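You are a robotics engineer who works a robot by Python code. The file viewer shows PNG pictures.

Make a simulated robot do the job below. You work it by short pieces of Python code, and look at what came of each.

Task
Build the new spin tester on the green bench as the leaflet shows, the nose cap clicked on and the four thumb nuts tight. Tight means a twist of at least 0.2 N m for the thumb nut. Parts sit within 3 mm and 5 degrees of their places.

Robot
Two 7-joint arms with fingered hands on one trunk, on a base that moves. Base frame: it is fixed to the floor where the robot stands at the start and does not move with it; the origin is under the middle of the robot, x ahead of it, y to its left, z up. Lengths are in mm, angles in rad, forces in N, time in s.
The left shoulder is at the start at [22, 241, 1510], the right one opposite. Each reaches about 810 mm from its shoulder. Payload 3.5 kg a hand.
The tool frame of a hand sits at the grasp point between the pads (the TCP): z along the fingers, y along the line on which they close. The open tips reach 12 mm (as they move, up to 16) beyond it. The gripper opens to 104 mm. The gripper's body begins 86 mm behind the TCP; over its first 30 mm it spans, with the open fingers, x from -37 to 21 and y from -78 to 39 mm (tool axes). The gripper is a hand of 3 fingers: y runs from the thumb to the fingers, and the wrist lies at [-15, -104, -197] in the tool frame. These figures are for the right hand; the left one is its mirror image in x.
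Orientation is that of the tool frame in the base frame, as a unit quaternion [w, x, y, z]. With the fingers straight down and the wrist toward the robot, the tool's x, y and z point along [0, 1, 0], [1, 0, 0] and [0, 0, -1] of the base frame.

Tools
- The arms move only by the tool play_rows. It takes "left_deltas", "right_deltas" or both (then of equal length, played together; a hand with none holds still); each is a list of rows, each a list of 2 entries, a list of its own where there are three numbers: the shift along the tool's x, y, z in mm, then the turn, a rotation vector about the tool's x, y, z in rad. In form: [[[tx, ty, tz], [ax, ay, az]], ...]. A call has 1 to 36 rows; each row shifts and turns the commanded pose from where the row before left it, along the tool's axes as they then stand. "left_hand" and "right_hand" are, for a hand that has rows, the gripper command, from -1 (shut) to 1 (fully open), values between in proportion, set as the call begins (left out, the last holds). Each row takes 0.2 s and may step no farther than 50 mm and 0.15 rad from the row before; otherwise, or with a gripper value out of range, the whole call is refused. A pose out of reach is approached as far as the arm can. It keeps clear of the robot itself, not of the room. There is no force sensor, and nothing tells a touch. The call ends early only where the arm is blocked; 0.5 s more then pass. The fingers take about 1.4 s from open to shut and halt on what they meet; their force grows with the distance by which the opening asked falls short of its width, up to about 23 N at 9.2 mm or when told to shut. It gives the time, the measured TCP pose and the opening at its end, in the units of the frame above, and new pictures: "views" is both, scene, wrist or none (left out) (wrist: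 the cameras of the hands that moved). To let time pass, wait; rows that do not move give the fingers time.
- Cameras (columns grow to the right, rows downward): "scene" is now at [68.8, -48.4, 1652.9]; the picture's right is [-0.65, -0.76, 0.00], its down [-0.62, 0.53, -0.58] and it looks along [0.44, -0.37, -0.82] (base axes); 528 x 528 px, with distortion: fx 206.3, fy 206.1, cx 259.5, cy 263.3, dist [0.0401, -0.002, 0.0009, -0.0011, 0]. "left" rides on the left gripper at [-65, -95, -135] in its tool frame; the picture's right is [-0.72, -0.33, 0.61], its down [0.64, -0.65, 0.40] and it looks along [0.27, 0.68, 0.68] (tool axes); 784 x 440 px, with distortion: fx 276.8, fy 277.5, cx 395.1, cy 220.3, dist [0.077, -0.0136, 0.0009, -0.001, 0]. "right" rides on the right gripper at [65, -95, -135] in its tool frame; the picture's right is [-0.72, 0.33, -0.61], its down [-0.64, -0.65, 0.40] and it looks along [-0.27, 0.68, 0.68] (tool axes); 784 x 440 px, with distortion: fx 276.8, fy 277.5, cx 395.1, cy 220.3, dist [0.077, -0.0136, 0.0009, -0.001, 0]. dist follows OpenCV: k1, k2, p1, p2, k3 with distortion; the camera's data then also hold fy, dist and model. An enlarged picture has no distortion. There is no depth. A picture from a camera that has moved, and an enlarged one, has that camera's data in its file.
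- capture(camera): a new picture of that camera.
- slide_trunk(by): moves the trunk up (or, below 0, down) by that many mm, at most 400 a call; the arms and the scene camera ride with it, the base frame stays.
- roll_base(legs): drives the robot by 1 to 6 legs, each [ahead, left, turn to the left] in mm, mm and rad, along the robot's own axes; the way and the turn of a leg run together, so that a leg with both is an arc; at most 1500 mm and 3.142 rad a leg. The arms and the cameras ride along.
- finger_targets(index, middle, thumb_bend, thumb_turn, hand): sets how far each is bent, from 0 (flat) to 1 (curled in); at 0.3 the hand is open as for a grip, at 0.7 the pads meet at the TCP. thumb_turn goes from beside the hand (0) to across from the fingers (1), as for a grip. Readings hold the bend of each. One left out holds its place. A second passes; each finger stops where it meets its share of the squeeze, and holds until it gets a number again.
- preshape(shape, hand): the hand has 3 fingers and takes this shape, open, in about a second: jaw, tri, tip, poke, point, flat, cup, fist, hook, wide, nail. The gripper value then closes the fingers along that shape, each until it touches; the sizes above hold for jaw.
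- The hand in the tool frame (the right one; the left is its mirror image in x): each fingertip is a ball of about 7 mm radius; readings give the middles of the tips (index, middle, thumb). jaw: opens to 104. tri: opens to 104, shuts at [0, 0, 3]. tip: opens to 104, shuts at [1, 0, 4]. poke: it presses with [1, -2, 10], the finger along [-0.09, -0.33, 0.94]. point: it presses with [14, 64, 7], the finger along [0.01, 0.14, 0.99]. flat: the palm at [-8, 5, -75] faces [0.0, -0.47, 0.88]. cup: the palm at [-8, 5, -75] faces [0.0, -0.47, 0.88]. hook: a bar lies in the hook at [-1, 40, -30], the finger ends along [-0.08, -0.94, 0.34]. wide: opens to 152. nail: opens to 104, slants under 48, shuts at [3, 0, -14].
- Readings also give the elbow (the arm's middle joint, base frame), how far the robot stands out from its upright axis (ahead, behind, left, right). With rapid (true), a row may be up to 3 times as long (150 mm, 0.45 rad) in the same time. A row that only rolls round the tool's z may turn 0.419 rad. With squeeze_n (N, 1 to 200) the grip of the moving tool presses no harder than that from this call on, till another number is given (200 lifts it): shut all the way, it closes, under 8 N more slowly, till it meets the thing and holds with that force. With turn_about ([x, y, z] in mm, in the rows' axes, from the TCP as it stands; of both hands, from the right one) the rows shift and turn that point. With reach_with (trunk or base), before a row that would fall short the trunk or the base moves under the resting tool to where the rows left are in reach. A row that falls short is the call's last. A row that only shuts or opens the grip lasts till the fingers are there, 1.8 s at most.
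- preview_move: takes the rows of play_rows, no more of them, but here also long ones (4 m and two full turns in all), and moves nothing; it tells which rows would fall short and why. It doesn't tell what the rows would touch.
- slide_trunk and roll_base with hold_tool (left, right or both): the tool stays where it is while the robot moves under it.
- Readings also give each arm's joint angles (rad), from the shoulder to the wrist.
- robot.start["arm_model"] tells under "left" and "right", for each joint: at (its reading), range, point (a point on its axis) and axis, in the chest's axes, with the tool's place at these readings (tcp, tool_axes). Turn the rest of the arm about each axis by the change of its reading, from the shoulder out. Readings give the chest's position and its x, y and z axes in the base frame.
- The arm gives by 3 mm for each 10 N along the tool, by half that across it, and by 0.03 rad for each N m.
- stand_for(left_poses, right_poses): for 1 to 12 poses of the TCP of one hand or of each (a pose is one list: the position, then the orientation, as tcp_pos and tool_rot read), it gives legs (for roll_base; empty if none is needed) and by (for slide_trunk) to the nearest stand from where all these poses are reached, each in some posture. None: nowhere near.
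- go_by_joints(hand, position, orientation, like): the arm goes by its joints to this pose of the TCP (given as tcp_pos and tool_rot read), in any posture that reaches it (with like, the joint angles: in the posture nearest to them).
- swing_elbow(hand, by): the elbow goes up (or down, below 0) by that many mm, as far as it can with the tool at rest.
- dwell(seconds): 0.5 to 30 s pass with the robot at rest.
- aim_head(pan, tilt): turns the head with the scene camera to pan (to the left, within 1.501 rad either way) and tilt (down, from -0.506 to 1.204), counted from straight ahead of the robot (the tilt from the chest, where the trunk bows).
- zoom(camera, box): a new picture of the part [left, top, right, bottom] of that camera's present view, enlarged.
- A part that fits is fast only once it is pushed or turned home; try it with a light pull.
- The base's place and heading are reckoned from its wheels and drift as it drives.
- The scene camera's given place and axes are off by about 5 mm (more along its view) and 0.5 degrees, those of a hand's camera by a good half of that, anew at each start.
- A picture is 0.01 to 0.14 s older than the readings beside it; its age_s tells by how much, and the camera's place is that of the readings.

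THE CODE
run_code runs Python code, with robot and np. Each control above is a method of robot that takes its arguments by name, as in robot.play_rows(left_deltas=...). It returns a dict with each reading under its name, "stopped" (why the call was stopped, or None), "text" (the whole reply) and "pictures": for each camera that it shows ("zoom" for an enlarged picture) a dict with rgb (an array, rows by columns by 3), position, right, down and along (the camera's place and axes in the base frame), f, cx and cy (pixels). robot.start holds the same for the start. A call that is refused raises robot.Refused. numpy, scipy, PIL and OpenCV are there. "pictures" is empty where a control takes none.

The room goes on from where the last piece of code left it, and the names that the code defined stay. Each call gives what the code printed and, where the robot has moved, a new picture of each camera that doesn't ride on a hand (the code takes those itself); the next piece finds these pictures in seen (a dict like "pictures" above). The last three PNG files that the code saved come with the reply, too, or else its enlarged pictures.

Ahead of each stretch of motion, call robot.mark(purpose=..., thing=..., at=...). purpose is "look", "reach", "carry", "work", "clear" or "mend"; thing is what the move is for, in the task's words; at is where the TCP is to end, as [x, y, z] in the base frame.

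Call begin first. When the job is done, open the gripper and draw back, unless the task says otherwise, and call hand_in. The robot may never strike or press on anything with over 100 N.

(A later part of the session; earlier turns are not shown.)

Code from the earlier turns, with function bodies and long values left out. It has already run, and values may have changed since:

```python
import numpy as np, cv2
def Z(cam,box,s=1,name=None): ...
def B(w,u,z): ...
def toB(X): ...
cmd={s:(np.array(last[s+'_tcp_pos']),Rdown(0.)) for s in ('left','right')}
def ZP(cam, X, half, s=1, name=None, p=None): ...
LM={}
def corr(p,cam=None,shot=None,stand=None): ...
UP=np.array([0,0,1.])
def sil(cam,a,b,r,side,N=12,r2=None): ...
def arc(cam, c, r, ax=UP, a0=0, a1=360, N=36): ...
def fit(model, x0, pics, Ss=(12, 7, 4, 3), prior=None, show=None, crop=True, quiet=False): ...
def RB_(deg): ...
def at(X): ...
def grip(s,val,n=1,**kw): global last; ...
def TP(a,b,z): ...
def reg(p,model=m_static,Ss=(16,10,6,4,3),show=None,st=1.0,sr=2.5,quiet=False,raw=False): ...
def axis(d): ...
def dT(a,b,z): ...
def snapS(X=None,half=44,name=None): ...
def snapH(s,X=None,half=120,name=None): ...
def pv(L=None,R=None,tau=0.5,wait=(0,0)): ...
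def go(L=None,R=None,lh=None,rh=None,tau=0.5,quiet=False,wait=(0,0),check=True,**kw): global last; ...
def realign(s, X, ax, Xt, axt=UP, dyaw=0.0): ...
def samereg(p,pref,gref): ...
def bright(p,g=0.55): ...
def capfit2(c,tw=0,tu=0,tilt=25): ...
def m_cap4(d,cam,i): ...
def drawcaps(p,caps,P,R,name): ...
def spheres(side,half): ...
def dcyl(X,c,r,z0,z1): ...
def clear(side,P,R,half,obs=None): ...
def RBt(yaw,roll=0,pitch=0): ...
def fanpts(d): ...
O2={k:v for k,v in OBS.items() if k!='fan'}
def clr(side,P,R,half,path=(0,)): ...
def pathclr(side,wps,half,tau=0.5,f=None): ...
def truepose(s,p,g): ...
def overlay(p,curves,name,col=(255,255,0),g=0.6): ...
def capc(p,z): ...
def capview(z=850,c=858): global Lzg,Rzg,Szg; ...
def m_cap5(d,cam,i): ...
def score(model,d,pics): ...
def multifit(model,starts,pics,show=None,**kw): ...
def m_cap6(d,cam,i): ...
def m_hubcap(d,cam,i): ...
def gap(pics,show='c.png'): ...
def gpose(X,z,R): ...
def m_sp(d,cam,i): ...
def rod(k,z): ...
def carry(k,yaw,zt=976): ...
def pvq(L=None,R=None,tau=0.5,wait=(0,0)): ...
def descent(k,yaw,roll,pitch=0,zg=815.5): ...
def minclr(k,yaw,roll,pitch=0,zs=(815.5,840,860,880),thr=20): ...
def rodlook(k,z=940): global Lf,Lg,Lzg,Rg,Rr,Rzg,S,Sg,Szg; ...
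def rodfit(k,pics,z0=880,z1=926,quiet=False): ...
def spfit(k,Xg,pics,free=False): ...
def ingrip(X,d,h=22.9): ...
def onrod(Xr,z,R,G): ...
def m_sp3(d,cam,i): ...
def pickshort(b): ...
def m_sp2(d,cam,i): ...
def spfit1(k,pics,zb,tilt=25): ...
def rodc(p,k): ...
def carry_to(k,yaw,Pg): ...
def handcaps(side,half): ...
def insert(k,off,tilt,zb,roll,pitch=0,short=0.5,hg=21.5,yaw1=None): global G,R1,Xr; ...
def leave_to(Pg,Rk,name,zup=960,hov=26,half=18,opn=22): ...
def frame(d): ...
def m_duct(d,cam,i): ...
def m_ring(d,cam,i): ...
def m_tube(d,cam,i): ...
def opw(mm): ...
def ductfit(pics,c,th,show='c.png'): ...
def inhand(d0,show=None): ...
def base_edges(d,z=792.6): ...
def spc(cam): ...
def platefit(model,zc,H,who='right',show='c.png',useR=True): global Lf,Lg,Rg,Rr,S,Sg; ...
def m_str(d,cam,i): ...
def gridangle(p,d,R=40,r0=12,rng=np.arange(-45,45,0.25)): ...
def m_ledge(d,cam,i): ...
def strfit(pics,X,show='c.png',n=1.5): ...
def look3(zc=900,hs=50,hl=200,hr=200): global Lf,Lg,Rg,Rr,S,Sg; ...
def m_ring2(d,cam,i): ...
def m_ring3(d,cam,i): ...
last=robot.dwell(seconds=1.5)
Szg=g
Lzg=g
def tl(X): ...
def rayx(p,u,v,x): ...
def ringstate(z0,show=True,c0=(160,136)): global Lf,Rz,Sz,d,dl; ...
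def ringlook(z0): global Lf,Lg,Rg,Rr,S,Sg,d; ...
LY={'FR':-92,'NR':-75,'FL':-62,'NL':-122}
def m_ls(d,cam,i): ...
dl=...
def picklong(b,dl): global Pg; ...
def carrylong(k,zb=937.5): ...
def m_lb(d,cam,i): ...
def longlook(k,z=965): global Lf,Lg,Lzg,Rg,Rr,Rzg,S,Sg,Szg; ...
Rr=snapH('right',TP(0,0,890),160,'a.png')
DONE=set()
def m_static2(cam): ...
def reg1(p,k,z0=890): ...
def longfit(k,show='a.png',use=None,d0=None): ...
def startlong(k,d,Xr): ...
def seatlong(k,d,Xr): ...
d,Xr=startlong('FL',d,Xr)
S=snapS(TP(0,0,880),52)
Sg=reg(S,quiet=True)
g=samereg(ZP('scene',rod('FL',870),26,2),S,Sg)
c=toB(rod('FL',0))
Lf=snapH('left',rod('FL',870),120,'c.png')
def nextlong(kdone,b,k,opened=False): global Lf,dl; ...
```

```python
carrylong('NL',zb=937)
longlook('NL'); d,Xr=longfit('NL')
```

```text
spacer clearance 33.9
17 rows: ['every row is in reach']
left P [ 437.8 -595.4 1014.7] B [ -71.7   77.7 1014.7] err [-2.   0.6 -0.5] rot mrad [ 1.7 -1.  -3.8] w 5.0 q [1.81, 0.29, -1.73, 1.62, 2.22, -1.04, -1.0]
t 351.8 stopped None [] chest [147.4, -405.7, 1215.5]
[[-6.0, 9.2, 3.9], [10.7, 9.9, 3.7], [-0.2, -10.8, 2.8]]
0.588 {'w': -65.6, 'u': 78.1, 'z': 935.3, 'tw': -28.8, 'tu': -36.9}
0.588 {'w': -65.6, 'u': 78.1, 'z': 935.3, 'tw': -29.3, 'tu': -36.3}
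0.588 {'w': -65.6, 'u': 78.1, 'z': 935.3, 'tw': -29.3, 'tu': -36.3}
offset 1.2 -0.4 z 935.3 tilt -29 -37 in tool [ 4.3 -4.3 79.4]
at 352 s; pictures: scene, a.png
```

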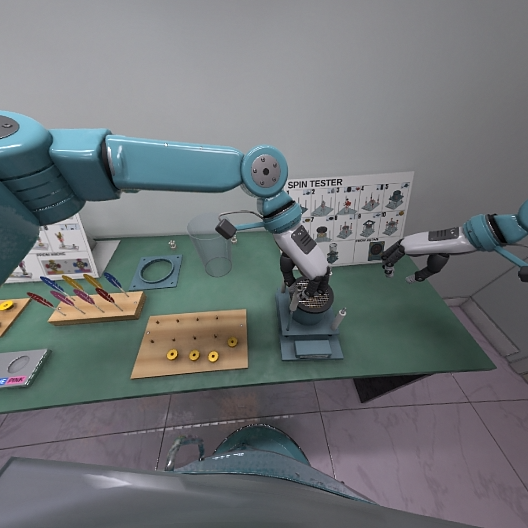

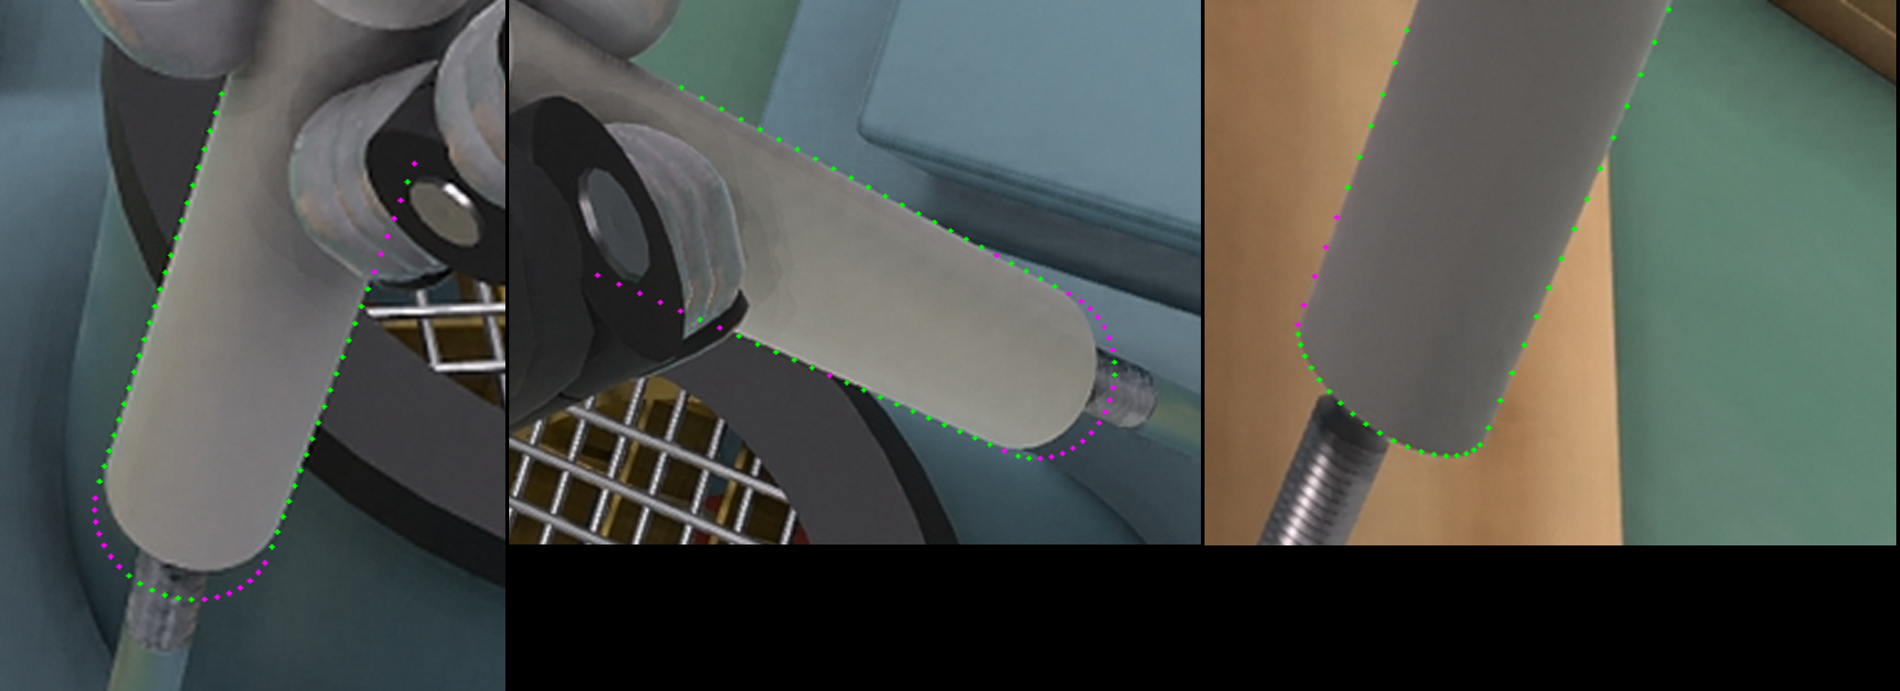

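```python
Sg=reg(S,show='a.png'); Lg=reg(Lf,Ss=(24,16,10,6,4,3),show='b.png'); Rg=reg(Rr,Ss=(24,16,10,6,4,3),show='c.png')
d1,_=longfit('NL',d0=dict(d,z=938),use=[Szg,Lzg],show=None)
```

```text
{'x': (1.08, 0.38), 'y': (1.12, 0.43), 'z': (-2.72, 0.36), 'a': (-5.18, 0.8), 'b': (1.65, 0.71), 'c': (0.59, 0.49)} inl 178 / 356
{'x': (-0.18, 0.25), 'y': (-1.09, 0.36), 'z': (-1.78, 0.32), 'a': (-1.2, 1.23), 'b': (0.93, 0.7), 'c': (4.93, 0.5)} inl 151 / 356
{'x': (-0.48, 0.15), 'y': (1.0, 0.14), 'z': (0.97, 0.19), 'a': (-7.36, 0.49), 'b': (-1.73, 0.55), 'c': (0.14, 0.33)} inl 198 / 356
0.719 {'w': -65.8, 'u': 78.0, 'z': 940.5, 'tw': -28.3, 'tu': -37.0}
0.719 {'w': -65.8, 'u': 78.0, 'z': 940.5, 'tw': -28.3, 'tu': -37.1}
0.719 {'w': -65.8, 'u': 78.0, 'z': 940.5, 'tw': -28.3, 'tu': -37.1}
offset 1.0 -0.6 z 940.5 tilt -28 -37 in tool [ 4.3 -4.1 74.2]
at 352 s; pictures: a.png, b.png, c.png
```

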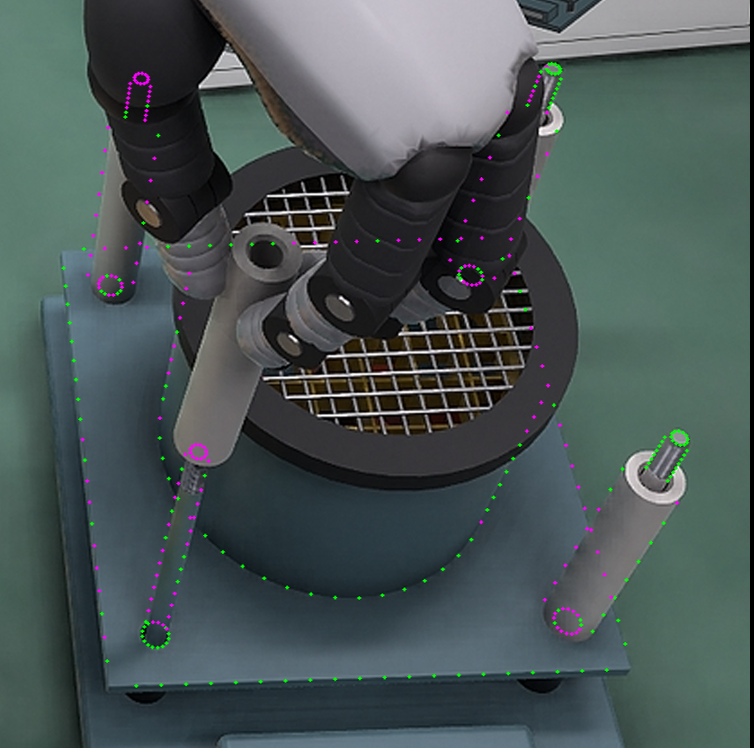

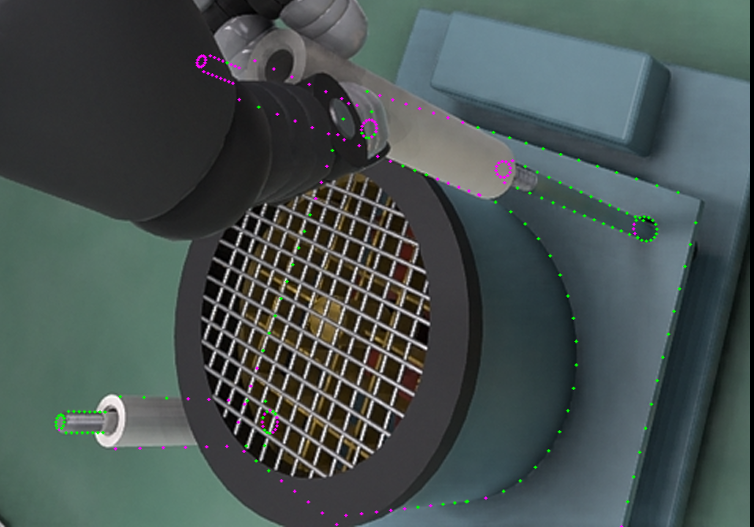

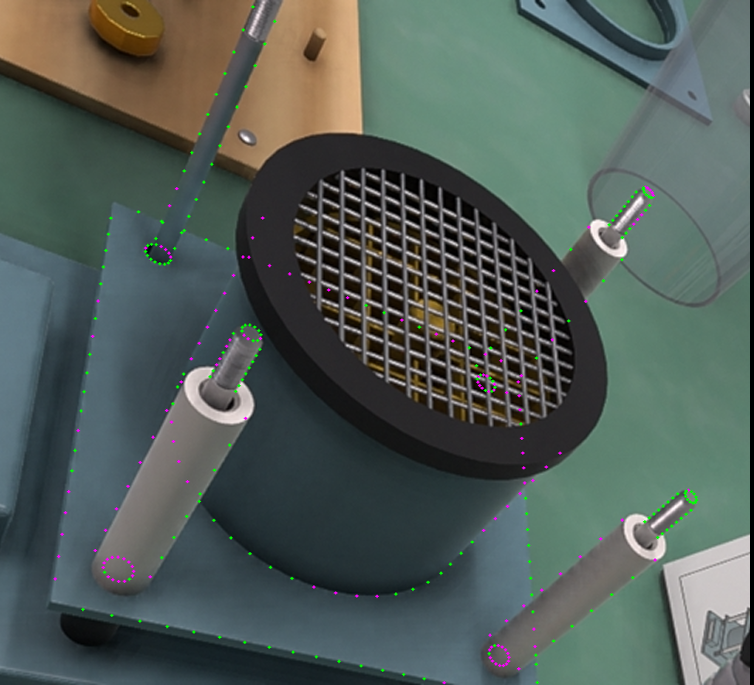

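```python
Szg=samereg(ZP('scene',rod('NL',940),13,2),S,Sg); Lzg=samereg(ZP('left',rod('NL',935),55,2),Lf,Lg); Rzg=samereg(ZP('right',rod('NL',935),40,2),Rr,Rg)
dd=dict(d,z=936.6)
for g,n in ((Szg,'a.png'),(Lzg,'b.png'),(Rzg,'c.png')):
    cam=g['position']; print(toB(cam))
    overlay(g,rodc(g,'NL')+m_lb(dd,cam,0)+[arc(cam,rod('NL',917.4),2.93,UP,-90,90,12),arc(cam,rod('NL',932.4),2,UP,0,330,12)],n,g=0.8)
```

```text
[-291.3  170.2 1351.9]
[ -55.2  191.4 1147.7]
[-130.7 -213.7 1114.6]
at 352 s; pictures: a.png, b.png, c.png
```

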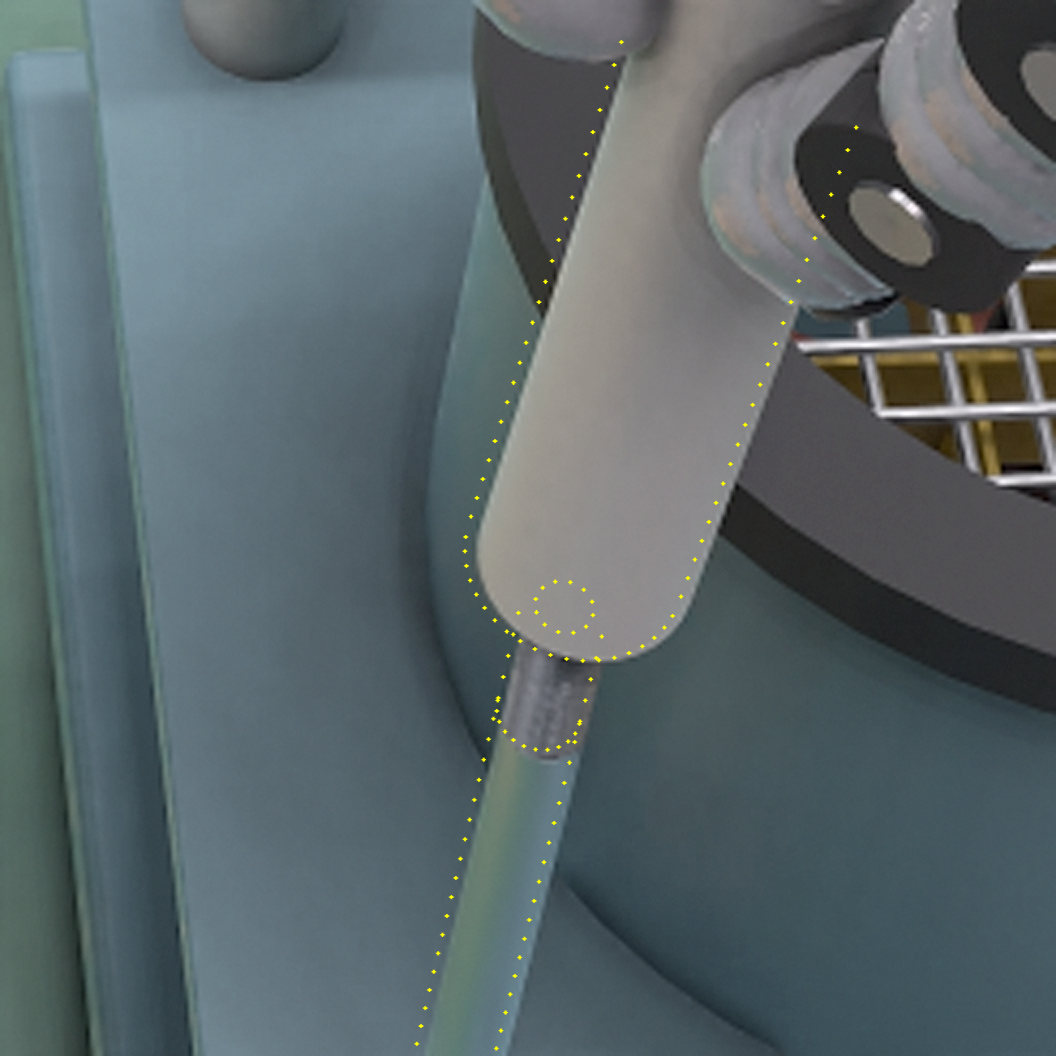

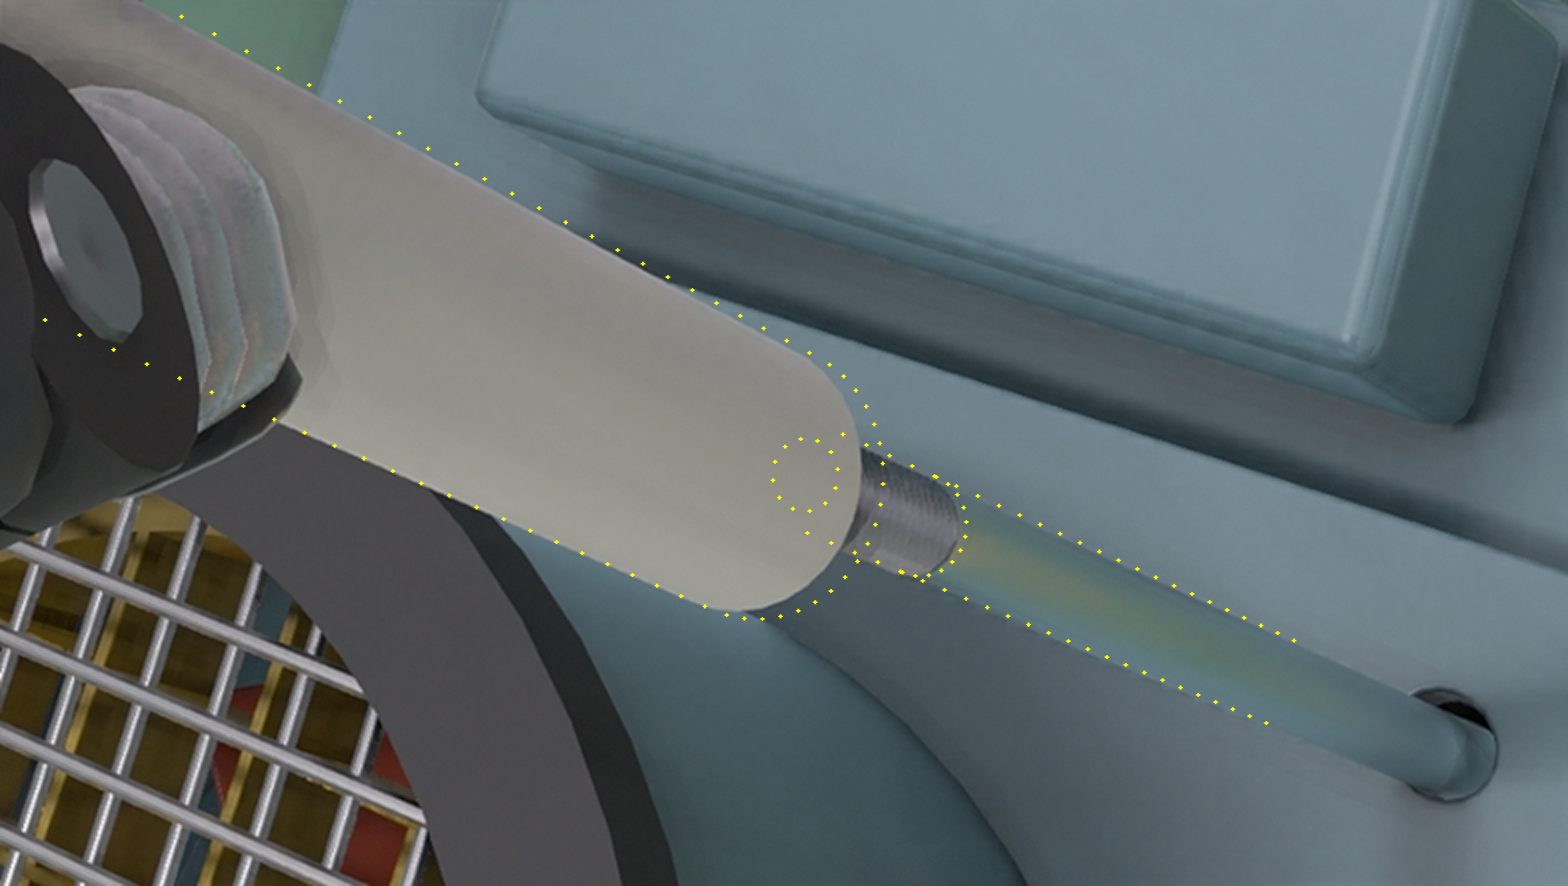

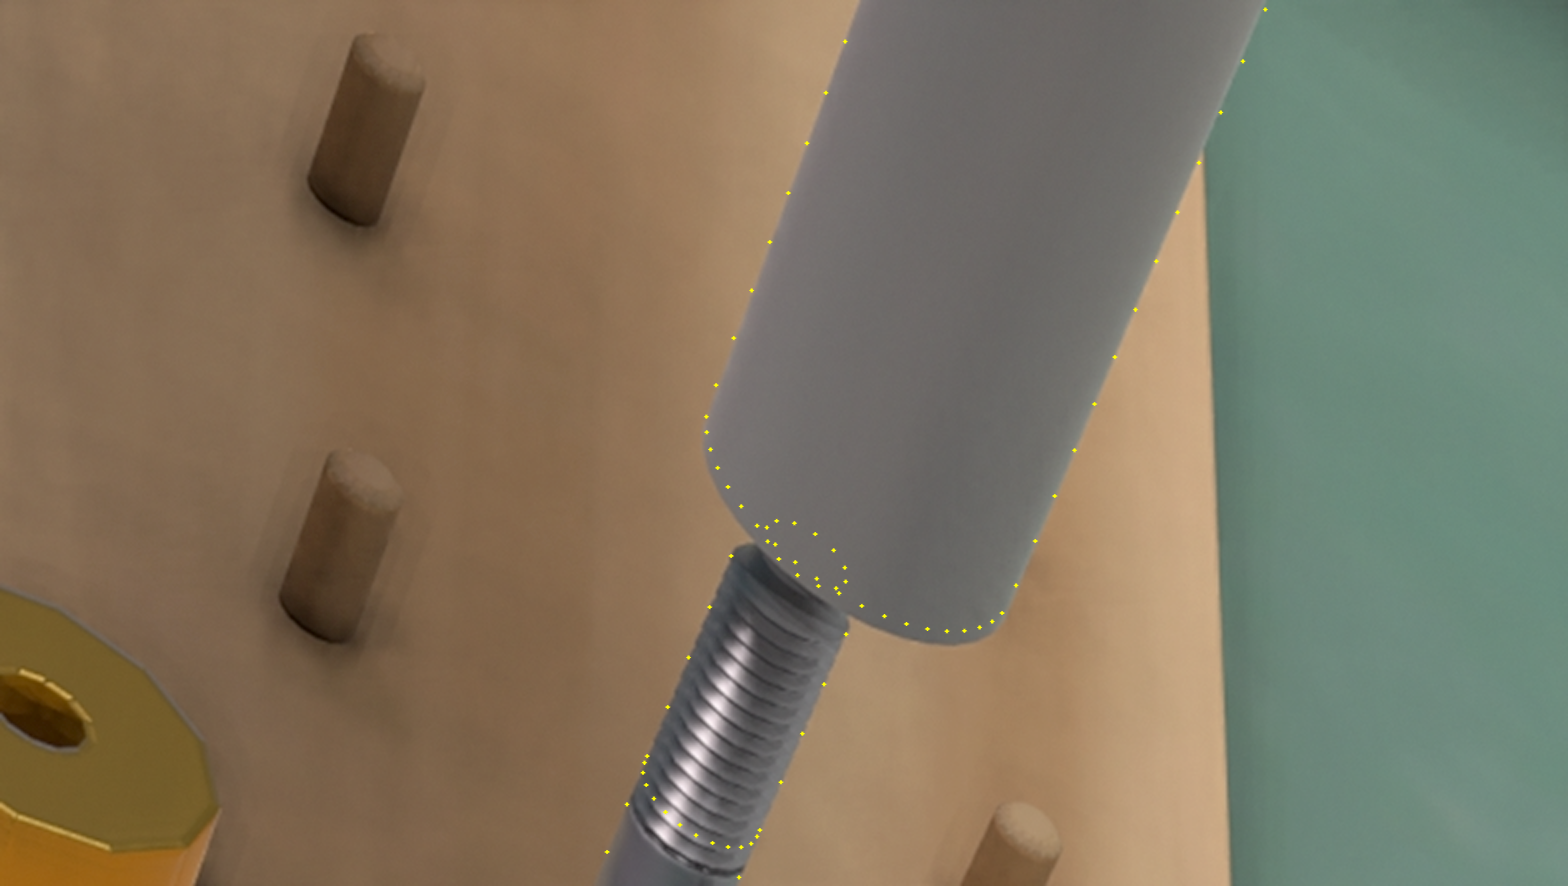

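```python
c=toB(rod('NL',0)); d=dict(d,w=c[0]+1.3,u=c[1]-0.8,z=936.9)
X=B(d['w'],d['u'],d['z']); Pc,Rc=cmd['left']; Xr=rod('NL',0); Pn=Pc+np.r_[Xr[:2],935]-X
go([(Pn,Rc,14),(Pn+[0,0,-6],Rc,20),(Pn+[0,0,-11],Rc,35)],None,tau=0.3)
longlook('NL',950); d,Xr=longfit('NL',show='b.png')
```

```text
5 rows: ['every row is in reach']
left P [ 436.5 -595.4 1006.9] B [ -73.    77.3 1006.9] err [-2.3 -0.5  4.6] rot mrad [-6.2  1.2 -2. ] w 4.1 q [1.79, 0.29, -1.73, 1.63, 2.2, -1.02, -1.0]
t 353.1 stopped None [] chest [145.7, -404.7, 1215.8]
0.608 {'w': -70.8, 'u': 78.2, 'z': 934.2, 'tw': 17.6, 'tu': -24.9}
0.608 {'w': -70.8, 'u': 78.2, 'z': 934.2, 'tw': 17.6, 'tu': -25.0}
0.605 {'w': -70.9, 'u': 78.3, 'z': 930.9, 'tw': 17.5, 'tu': -25.7}
offset -4.0 -0.3 z 934.2 tilt 18 -25 in tool [ 0.7 -2.4 72.7]
at 353 s; pictures: scene, b.png
```

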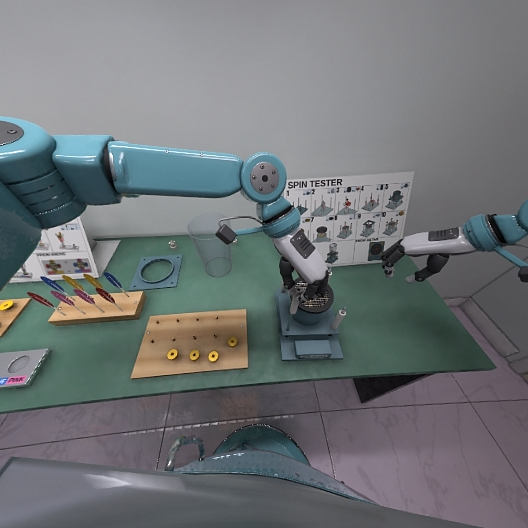

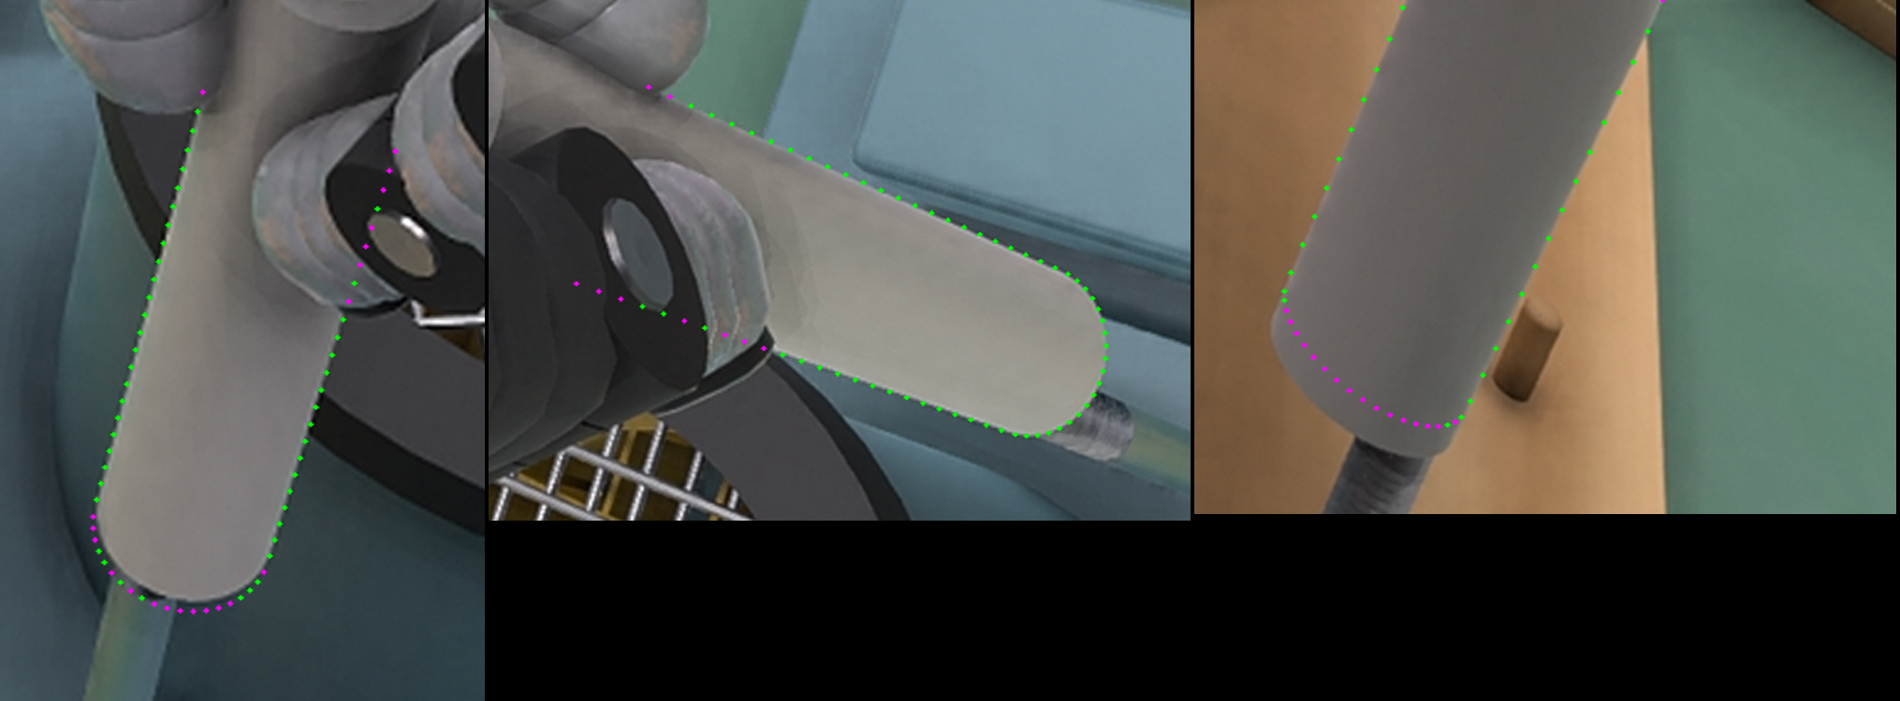

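```python
robot.mark(purpose='mend',thing='long spacer',at=at(rod('NL',1008)))
Pc,Rc=cmd['left']
go([(Pc+[0,0,7.6],Rc,25)],None,tau=0.3); print(last['left_fingertips'])
longlook('NL',950); d,Xr=longfit('NL',show='b.png',d0=dict(d,z=935.5))
d1,_=longfit('NL',show=None,d0=dict(d,z=935.5),use=[Szg,Lzg])
d2,_=longfit('NL',show=None,d0=dict(d,z=935.5),use=[Szg,Rzg])
```

```text
4 rows: ['every row is in reach']
left P [ 438.  -594.1 1009. ] B [ -71.9   79.  1009. ] err [-0.8  0.8 -0.9] rot mrad [-1.  -1.7 -2. ] w 4.1 q [1.8, 0.29, -1.73, 1.63, 2.2, -1.03, -0.99]
t 354.0 stopped None [] chest [146.5, -406.2, 1215.5]
[[-6.0, 9.2, 3.6], [11.6, 9.8, 4.3], [0.5, -12.3, 3.0]]
0.607 {'w': -67.9, 'u': 78.6, 'z': 931.0, 'tw': -10.4, 'tu': -22.7}
0.604 {'w': -67.9, 'u': 78.6, 'z': 931.0, 'tw': -10.4, 'tu': -22.9}
0.604 {'w': -67.9, 'u': 78.6, 'z': 931.0, 'tw': -10.4, 'tu': -22.9}
offset -1.1 0.0 z 931.0 tilt -10 -23 in tool [ 3.1 -2.3 78. ]
0.66 {'w': -68.0, 'u': 78.5, 'z': 936.9, 'tw': -9.0, 'tu': -24.0}
0.66 {'w': -68.0, 'u': 78.5, 'z': 936.9, 'tw': -9.0, 'tu': -24.0}
0.66 {'w': -68.0, 'u': 78.5, 'z': 936.9, 'tw': -9.0, 'tu': -24.0}
offset -1.2 -0.1 z 936.9 tilt -9 -24 in tool [ 3.1 -2.2 72.1]
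0.654 {'w': -67.8, 'u': 78.6, 'z': 931.0, 'tw': -12.4, 'tu': -22.9}
0.641 {'w': -67.8, 'u': 78.7, 'z': 931.0, 'tw': -12.4, 'tu': -23.9}
0.64 {'w': -67.8, 'u': 78.6, 'z': 931.0, 'tw': -12.4, 'tu': -23.7}
offset -1.0 0.1 z 931.0 tilt -12 -23 in tool [ 3.1 -2.3 78. ]
at 354 s; pictures: scene, b.png
```

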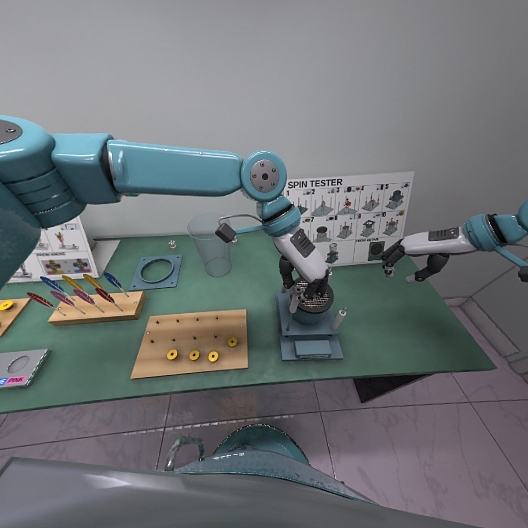

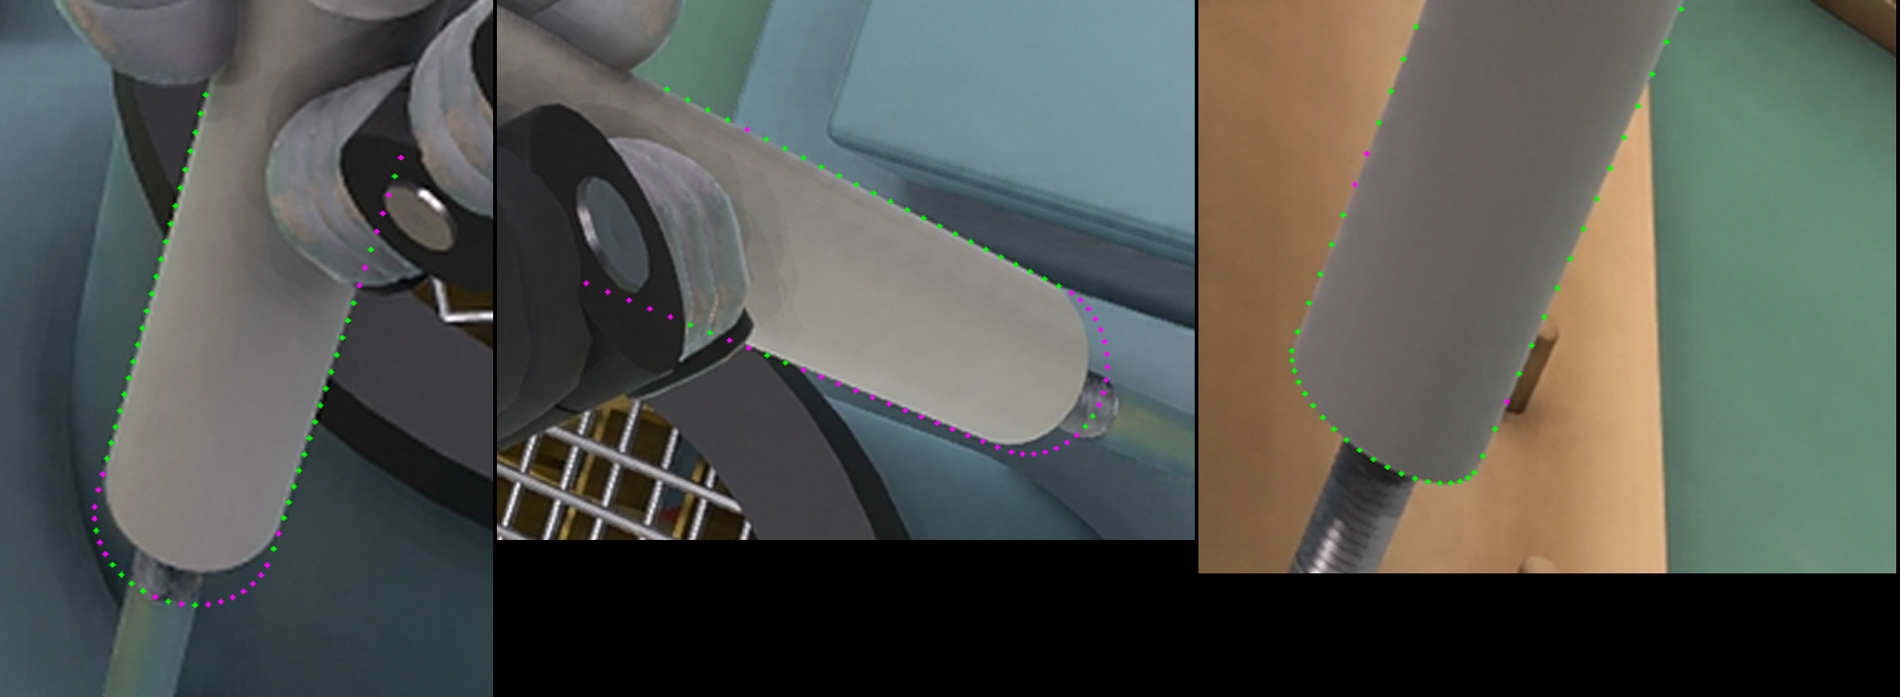

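```python
# height of the thread's lower end from the other rods
def m_te(k):
    return lambda d,cam,i:[arc(cam,rod(k,d['z']),2.95,UP,-70,70,20)]
for k in ('NR','FR'):
    g1=samereg(ZP('scene',rod(k,922),9,2),S,Sg); g2=samereg(ZP('right',rod(k,922),30,2),Rr,Rg)
    for g in (g1,g2):
        mm=lambda cam:[sil(cam,rod(k,918),rod(k,930),2.95,s,20) for s in (-1,1)]+[arc(cam,rod(k,932.4),2,UP,0,345,24)]
        g=reg(g,model=mm,Ss=(14,8,5,3),raw=True,quiet=True); print(k,g['cam'],end=' '); fit(m_te(k),dict(z=916.8),[g],Ss=(16,8,4))
def reg2(p,k,show=None):
    m=lambda cam:[sil(cam,rod(k,900),rod(k,924),2.95,s,24) for s in (-1,1)]+[arc(cam,rod(k,ZT),2.95,UP,-70,70,30)]
    return reg(p,model=m,Ss=(20,12,8,5,3),raw=True,quiet=True,st=0.5,sr=3,show=show)
ZT=916.8
Szg=samereg(ZP('scene',rod('NL',940),13,2),S,Sg); Lzg=samereg(ZP('left',rod('NL',935),55,2),Lf,Lg); Rzg=samereg(ZP('right',rod('NL',935),40,2),Rr,Rg)
c=toB(rod('NL',0)); dd=dict(d,z=934)
for g,n in ((Szg,'a.png'),(Lzg,'b.png'),(Rzg,'c.png')):
    g=reg2(g,'NL'); cam=g['position']
    overlay(g,rodc(g,'NL')+m_lb(dd,cam,0)+[arc(cam,rod('NL',ZT),2.93,UP,-90,90,12)],n,g=0.8)
```

```text
NR scene {'z': (916.48, 0.04)} inl 17 / 20
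NR right {'z': (916.35, 0.01)} inl 20 / 20
FR scene {'z': (916.91, 0.05)} inl 12 / 20
FR right {'z': (916.74, 0.02)} inl 19 / 20
at 354 s; pictures: a.png, b.png, c.png
```

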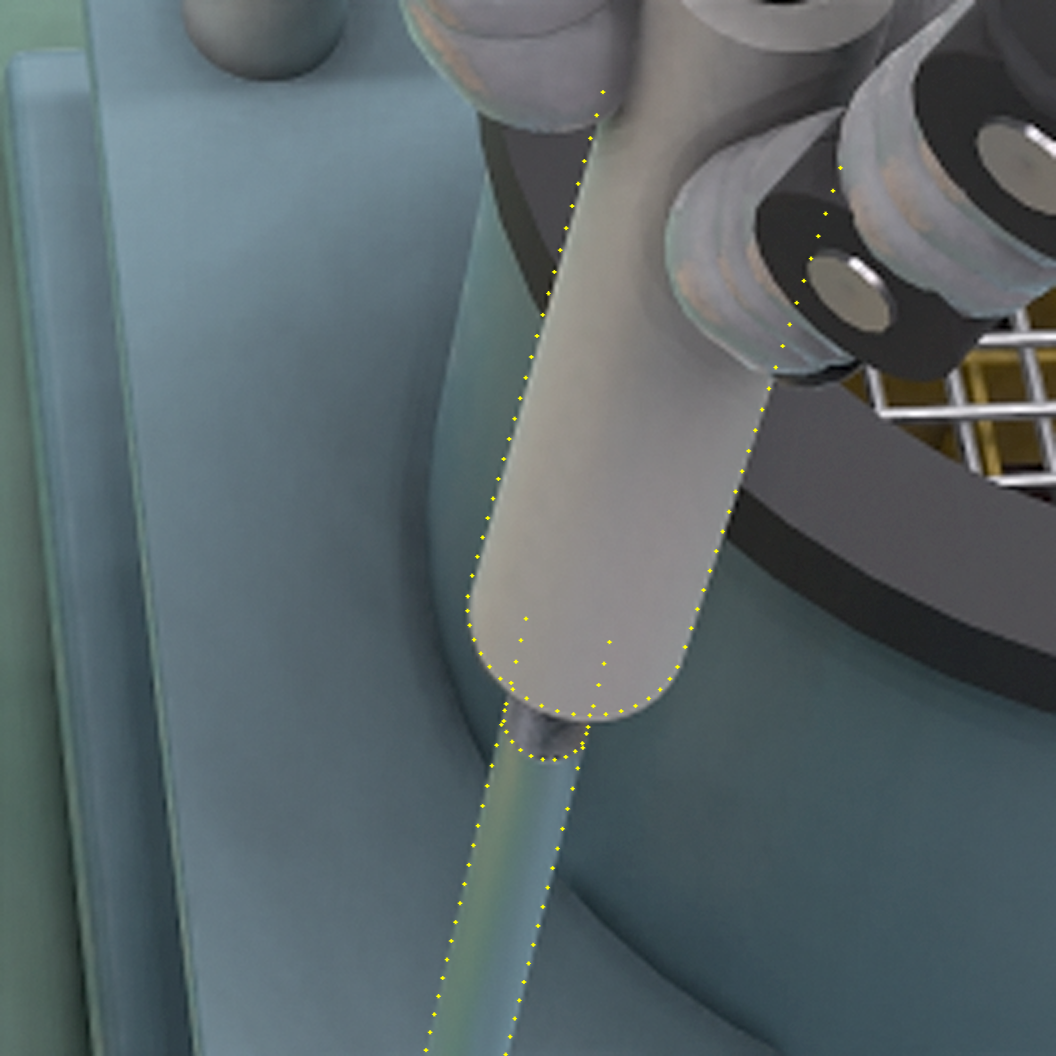

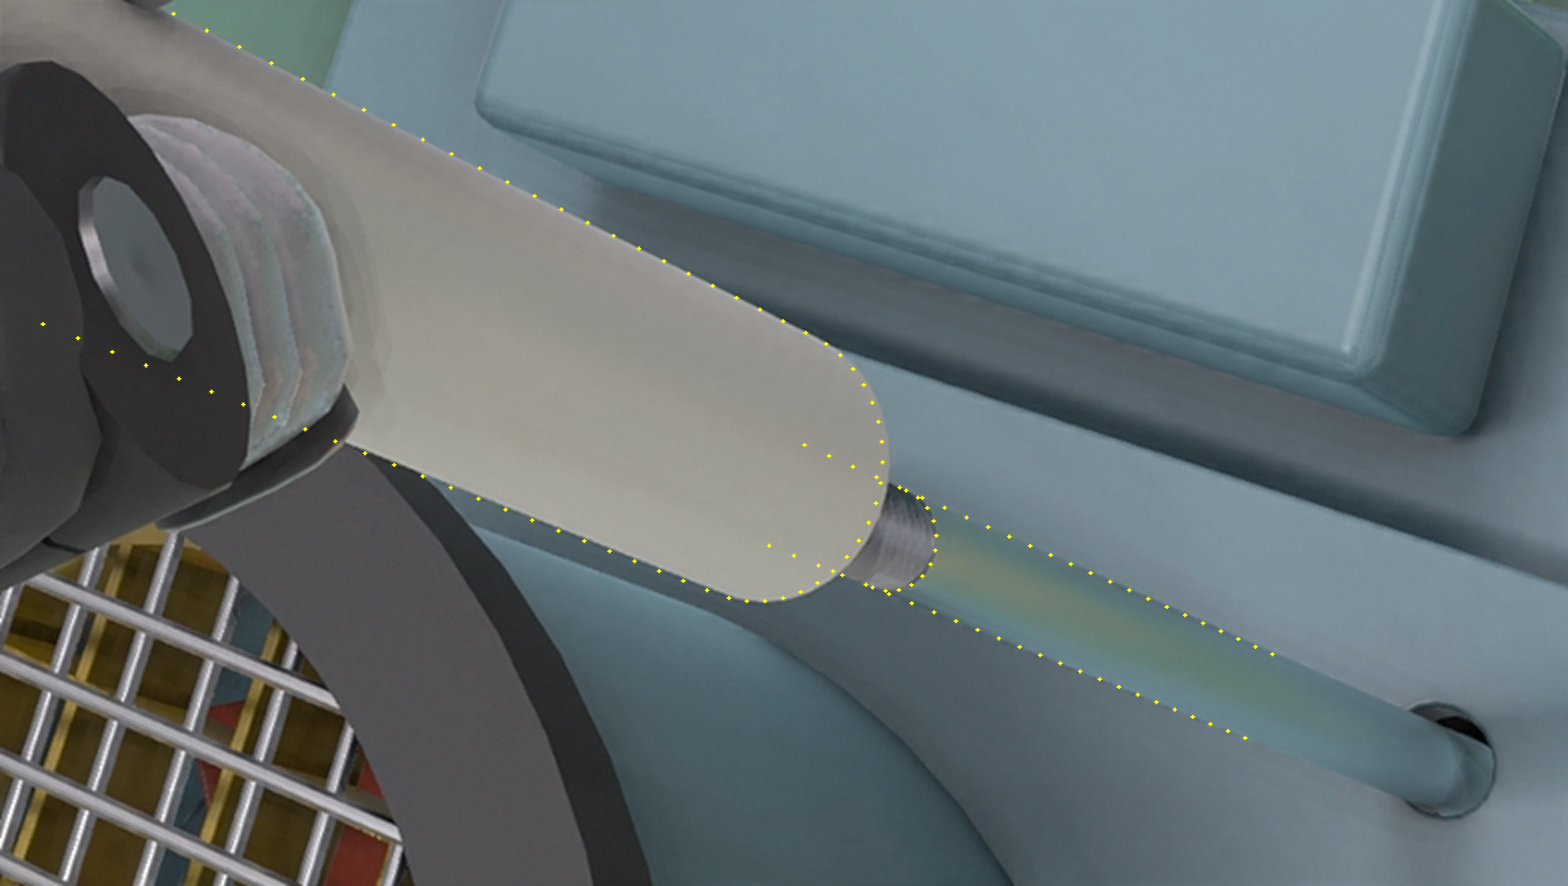

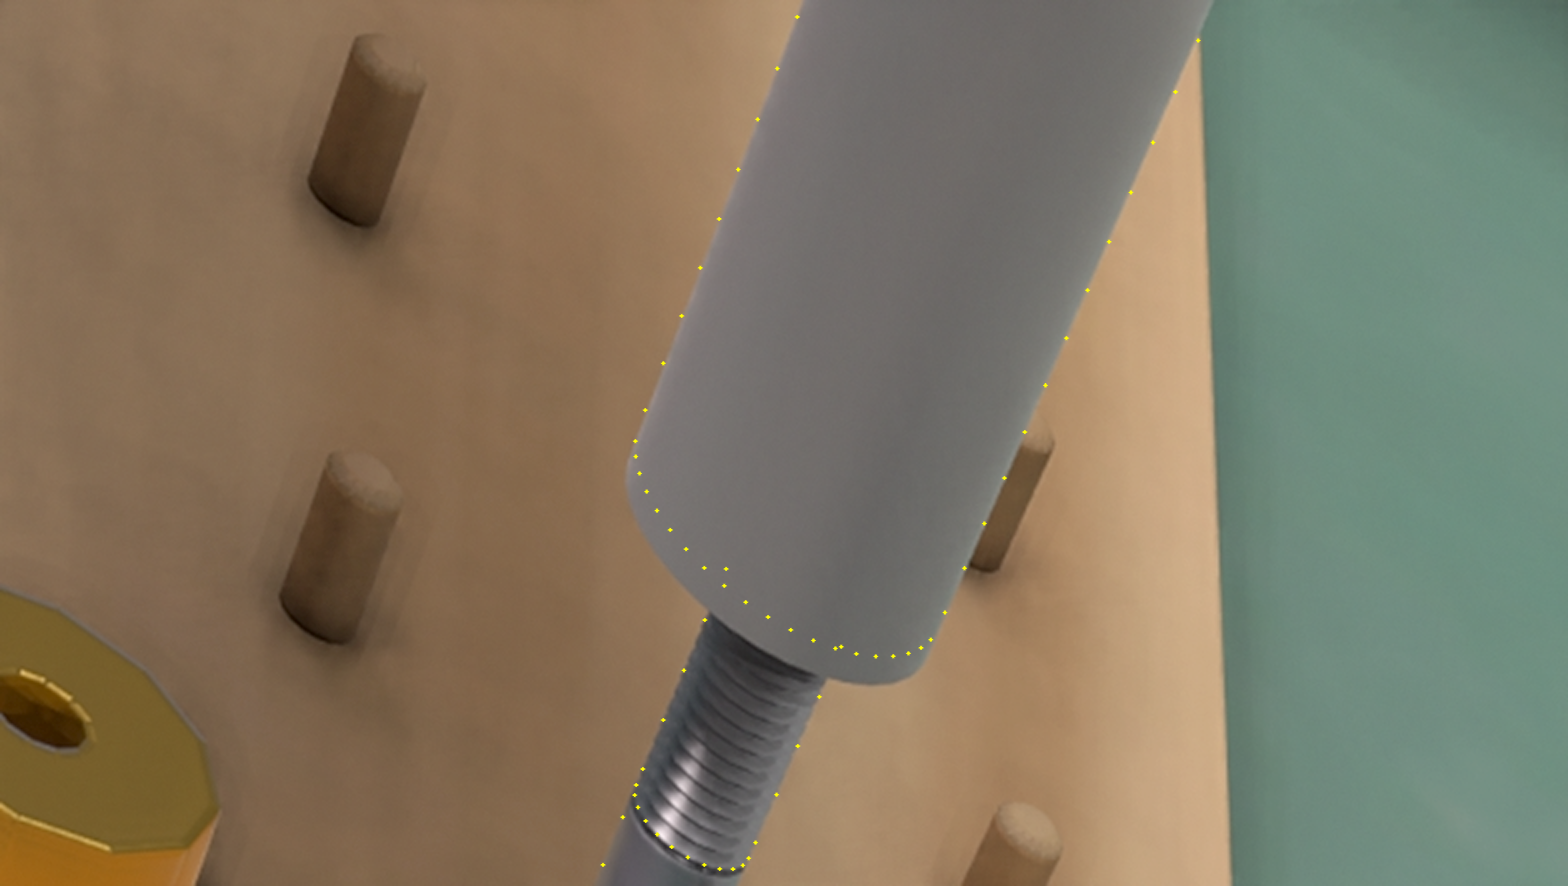

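```python
Pc,Rc=cmd['left']; Pn=Pc+B(1.0,0.1,0)-B(0,0,0)
go([(Pn,Rc,6),(Pn+[0,0,-5.5],Rc,10)],None,tau=0.3); print(last['left_fingertips'])
longlook('NL',950)
def reg1(p,k): return reg2(p,k)
d,Xr=longfit('NL',show='b.png',d0=dict(d,z=927.5))
```

```text
6 rows: ['every row is in reach']
left P [ 439.4 -593.2 1003. ] B [ -70.8   80.2 1003. ] err [-0.4  1.9 -1.4] rot mrad [-1.  -1.7 -2. ] w 4.1 q [1.78, 0.29, -1.73, 1.62, 2.19, -1.02, -1.0]
t 355.5 stopped None [] chest [146.4, -406.1, 1215.6]
[[-5.4, 9.3, 5.2], [11.6, 9.8, 4.3], [0.5, -12.3, 3.0]]
0.648 {'w': -67.1, 'u': 78.7, 'z': 927.1, 'tw': -8.7, 'tu': -27.1}
0.648 {'w': -67.1, 'u': 78.7, 'z': 927.1, 'tw': -8.7, 'tu': -27.1}
0.648 {'w': -67.1, 'u': 78.7, 'z': 927.1, 'tw': -8.8, 'tu': -27.0}
offset -0.3 0.2 z 927.1 tilt -9 -27 in tool [ 3.6 -1.2 76. ]
at 356 s; pictures: scene, b.png
```

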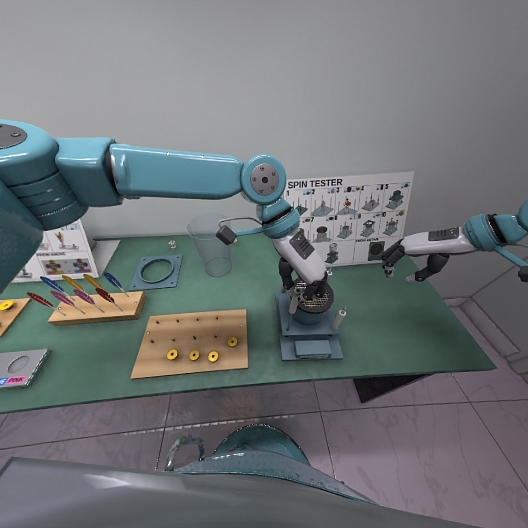

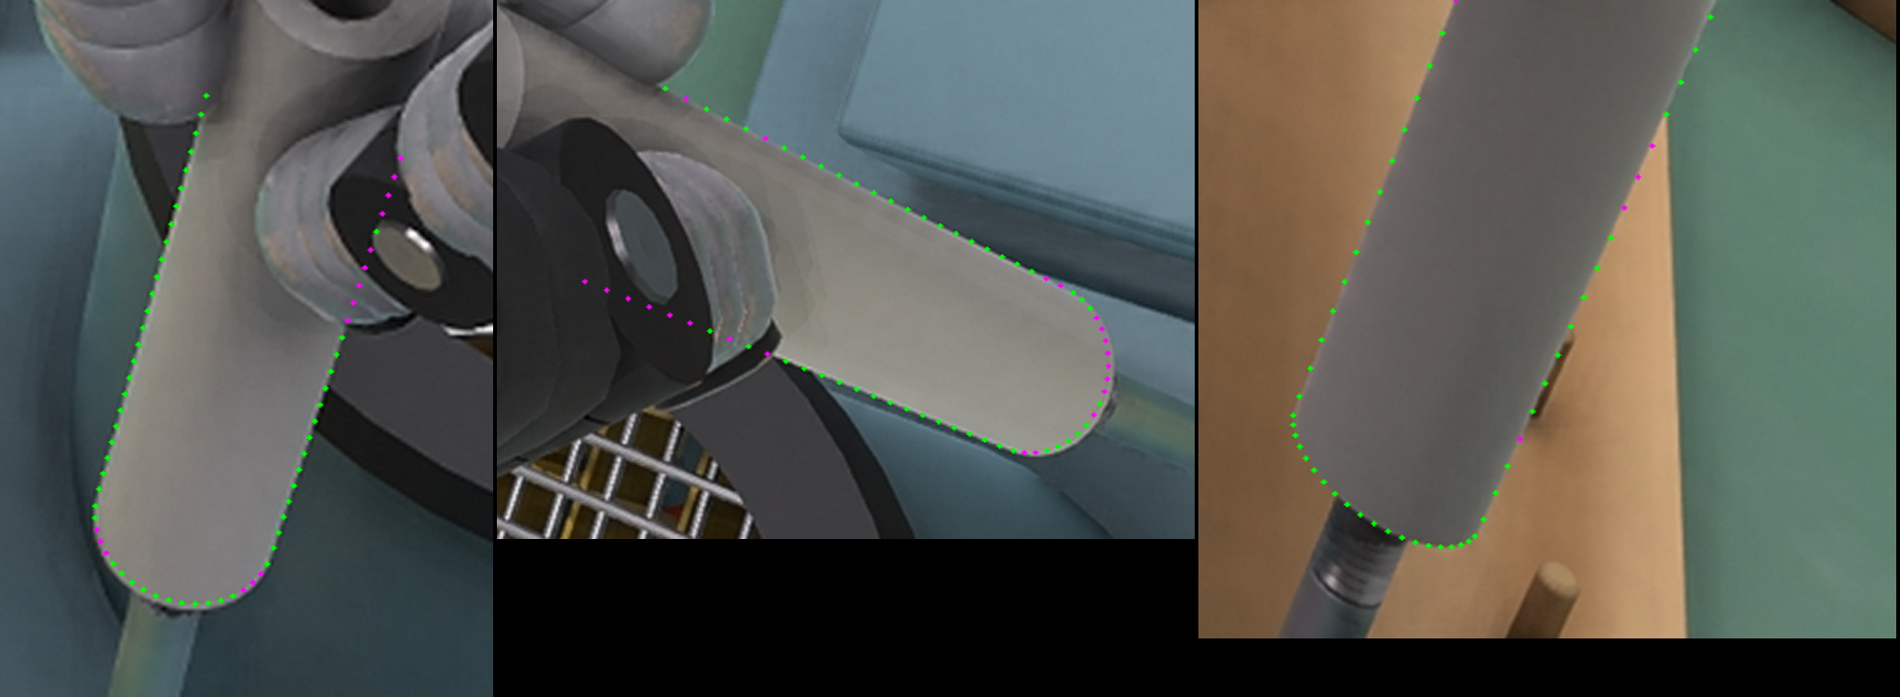

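```python
robot.mark(purpose='carry',thing='long spacer',at=at(rod('NL',903)))
seatlong('NL',d,Xr)
S=snapS(TP(0,0,880),52,'a.png'); Sg=reg(S,quiet=True)
q=Z('scene',[278,168,420,274],2,'b.png')
```

```text
9 rows: ['every row is in reach']
left P [ 440.5 -592.9  904.3] B [-69.8  80.8 904.3] err [-0.8  0.6 -0.2] rot mrad [-1.  -2.3 -6.4] w 4.2 q [1.6, 0.28, -1.83, 1.56, 2.1, -0.89, -1.13]
t 357.8 stopped None [] chest [148.0, -405.5, 1214.2]
[[-5.4, 9.3, 5.2], [10.4, 11.8, 4.1], [0.5, -12.3, 3.0]]
at 358 s; pictures: scene, a.png, b.png
```

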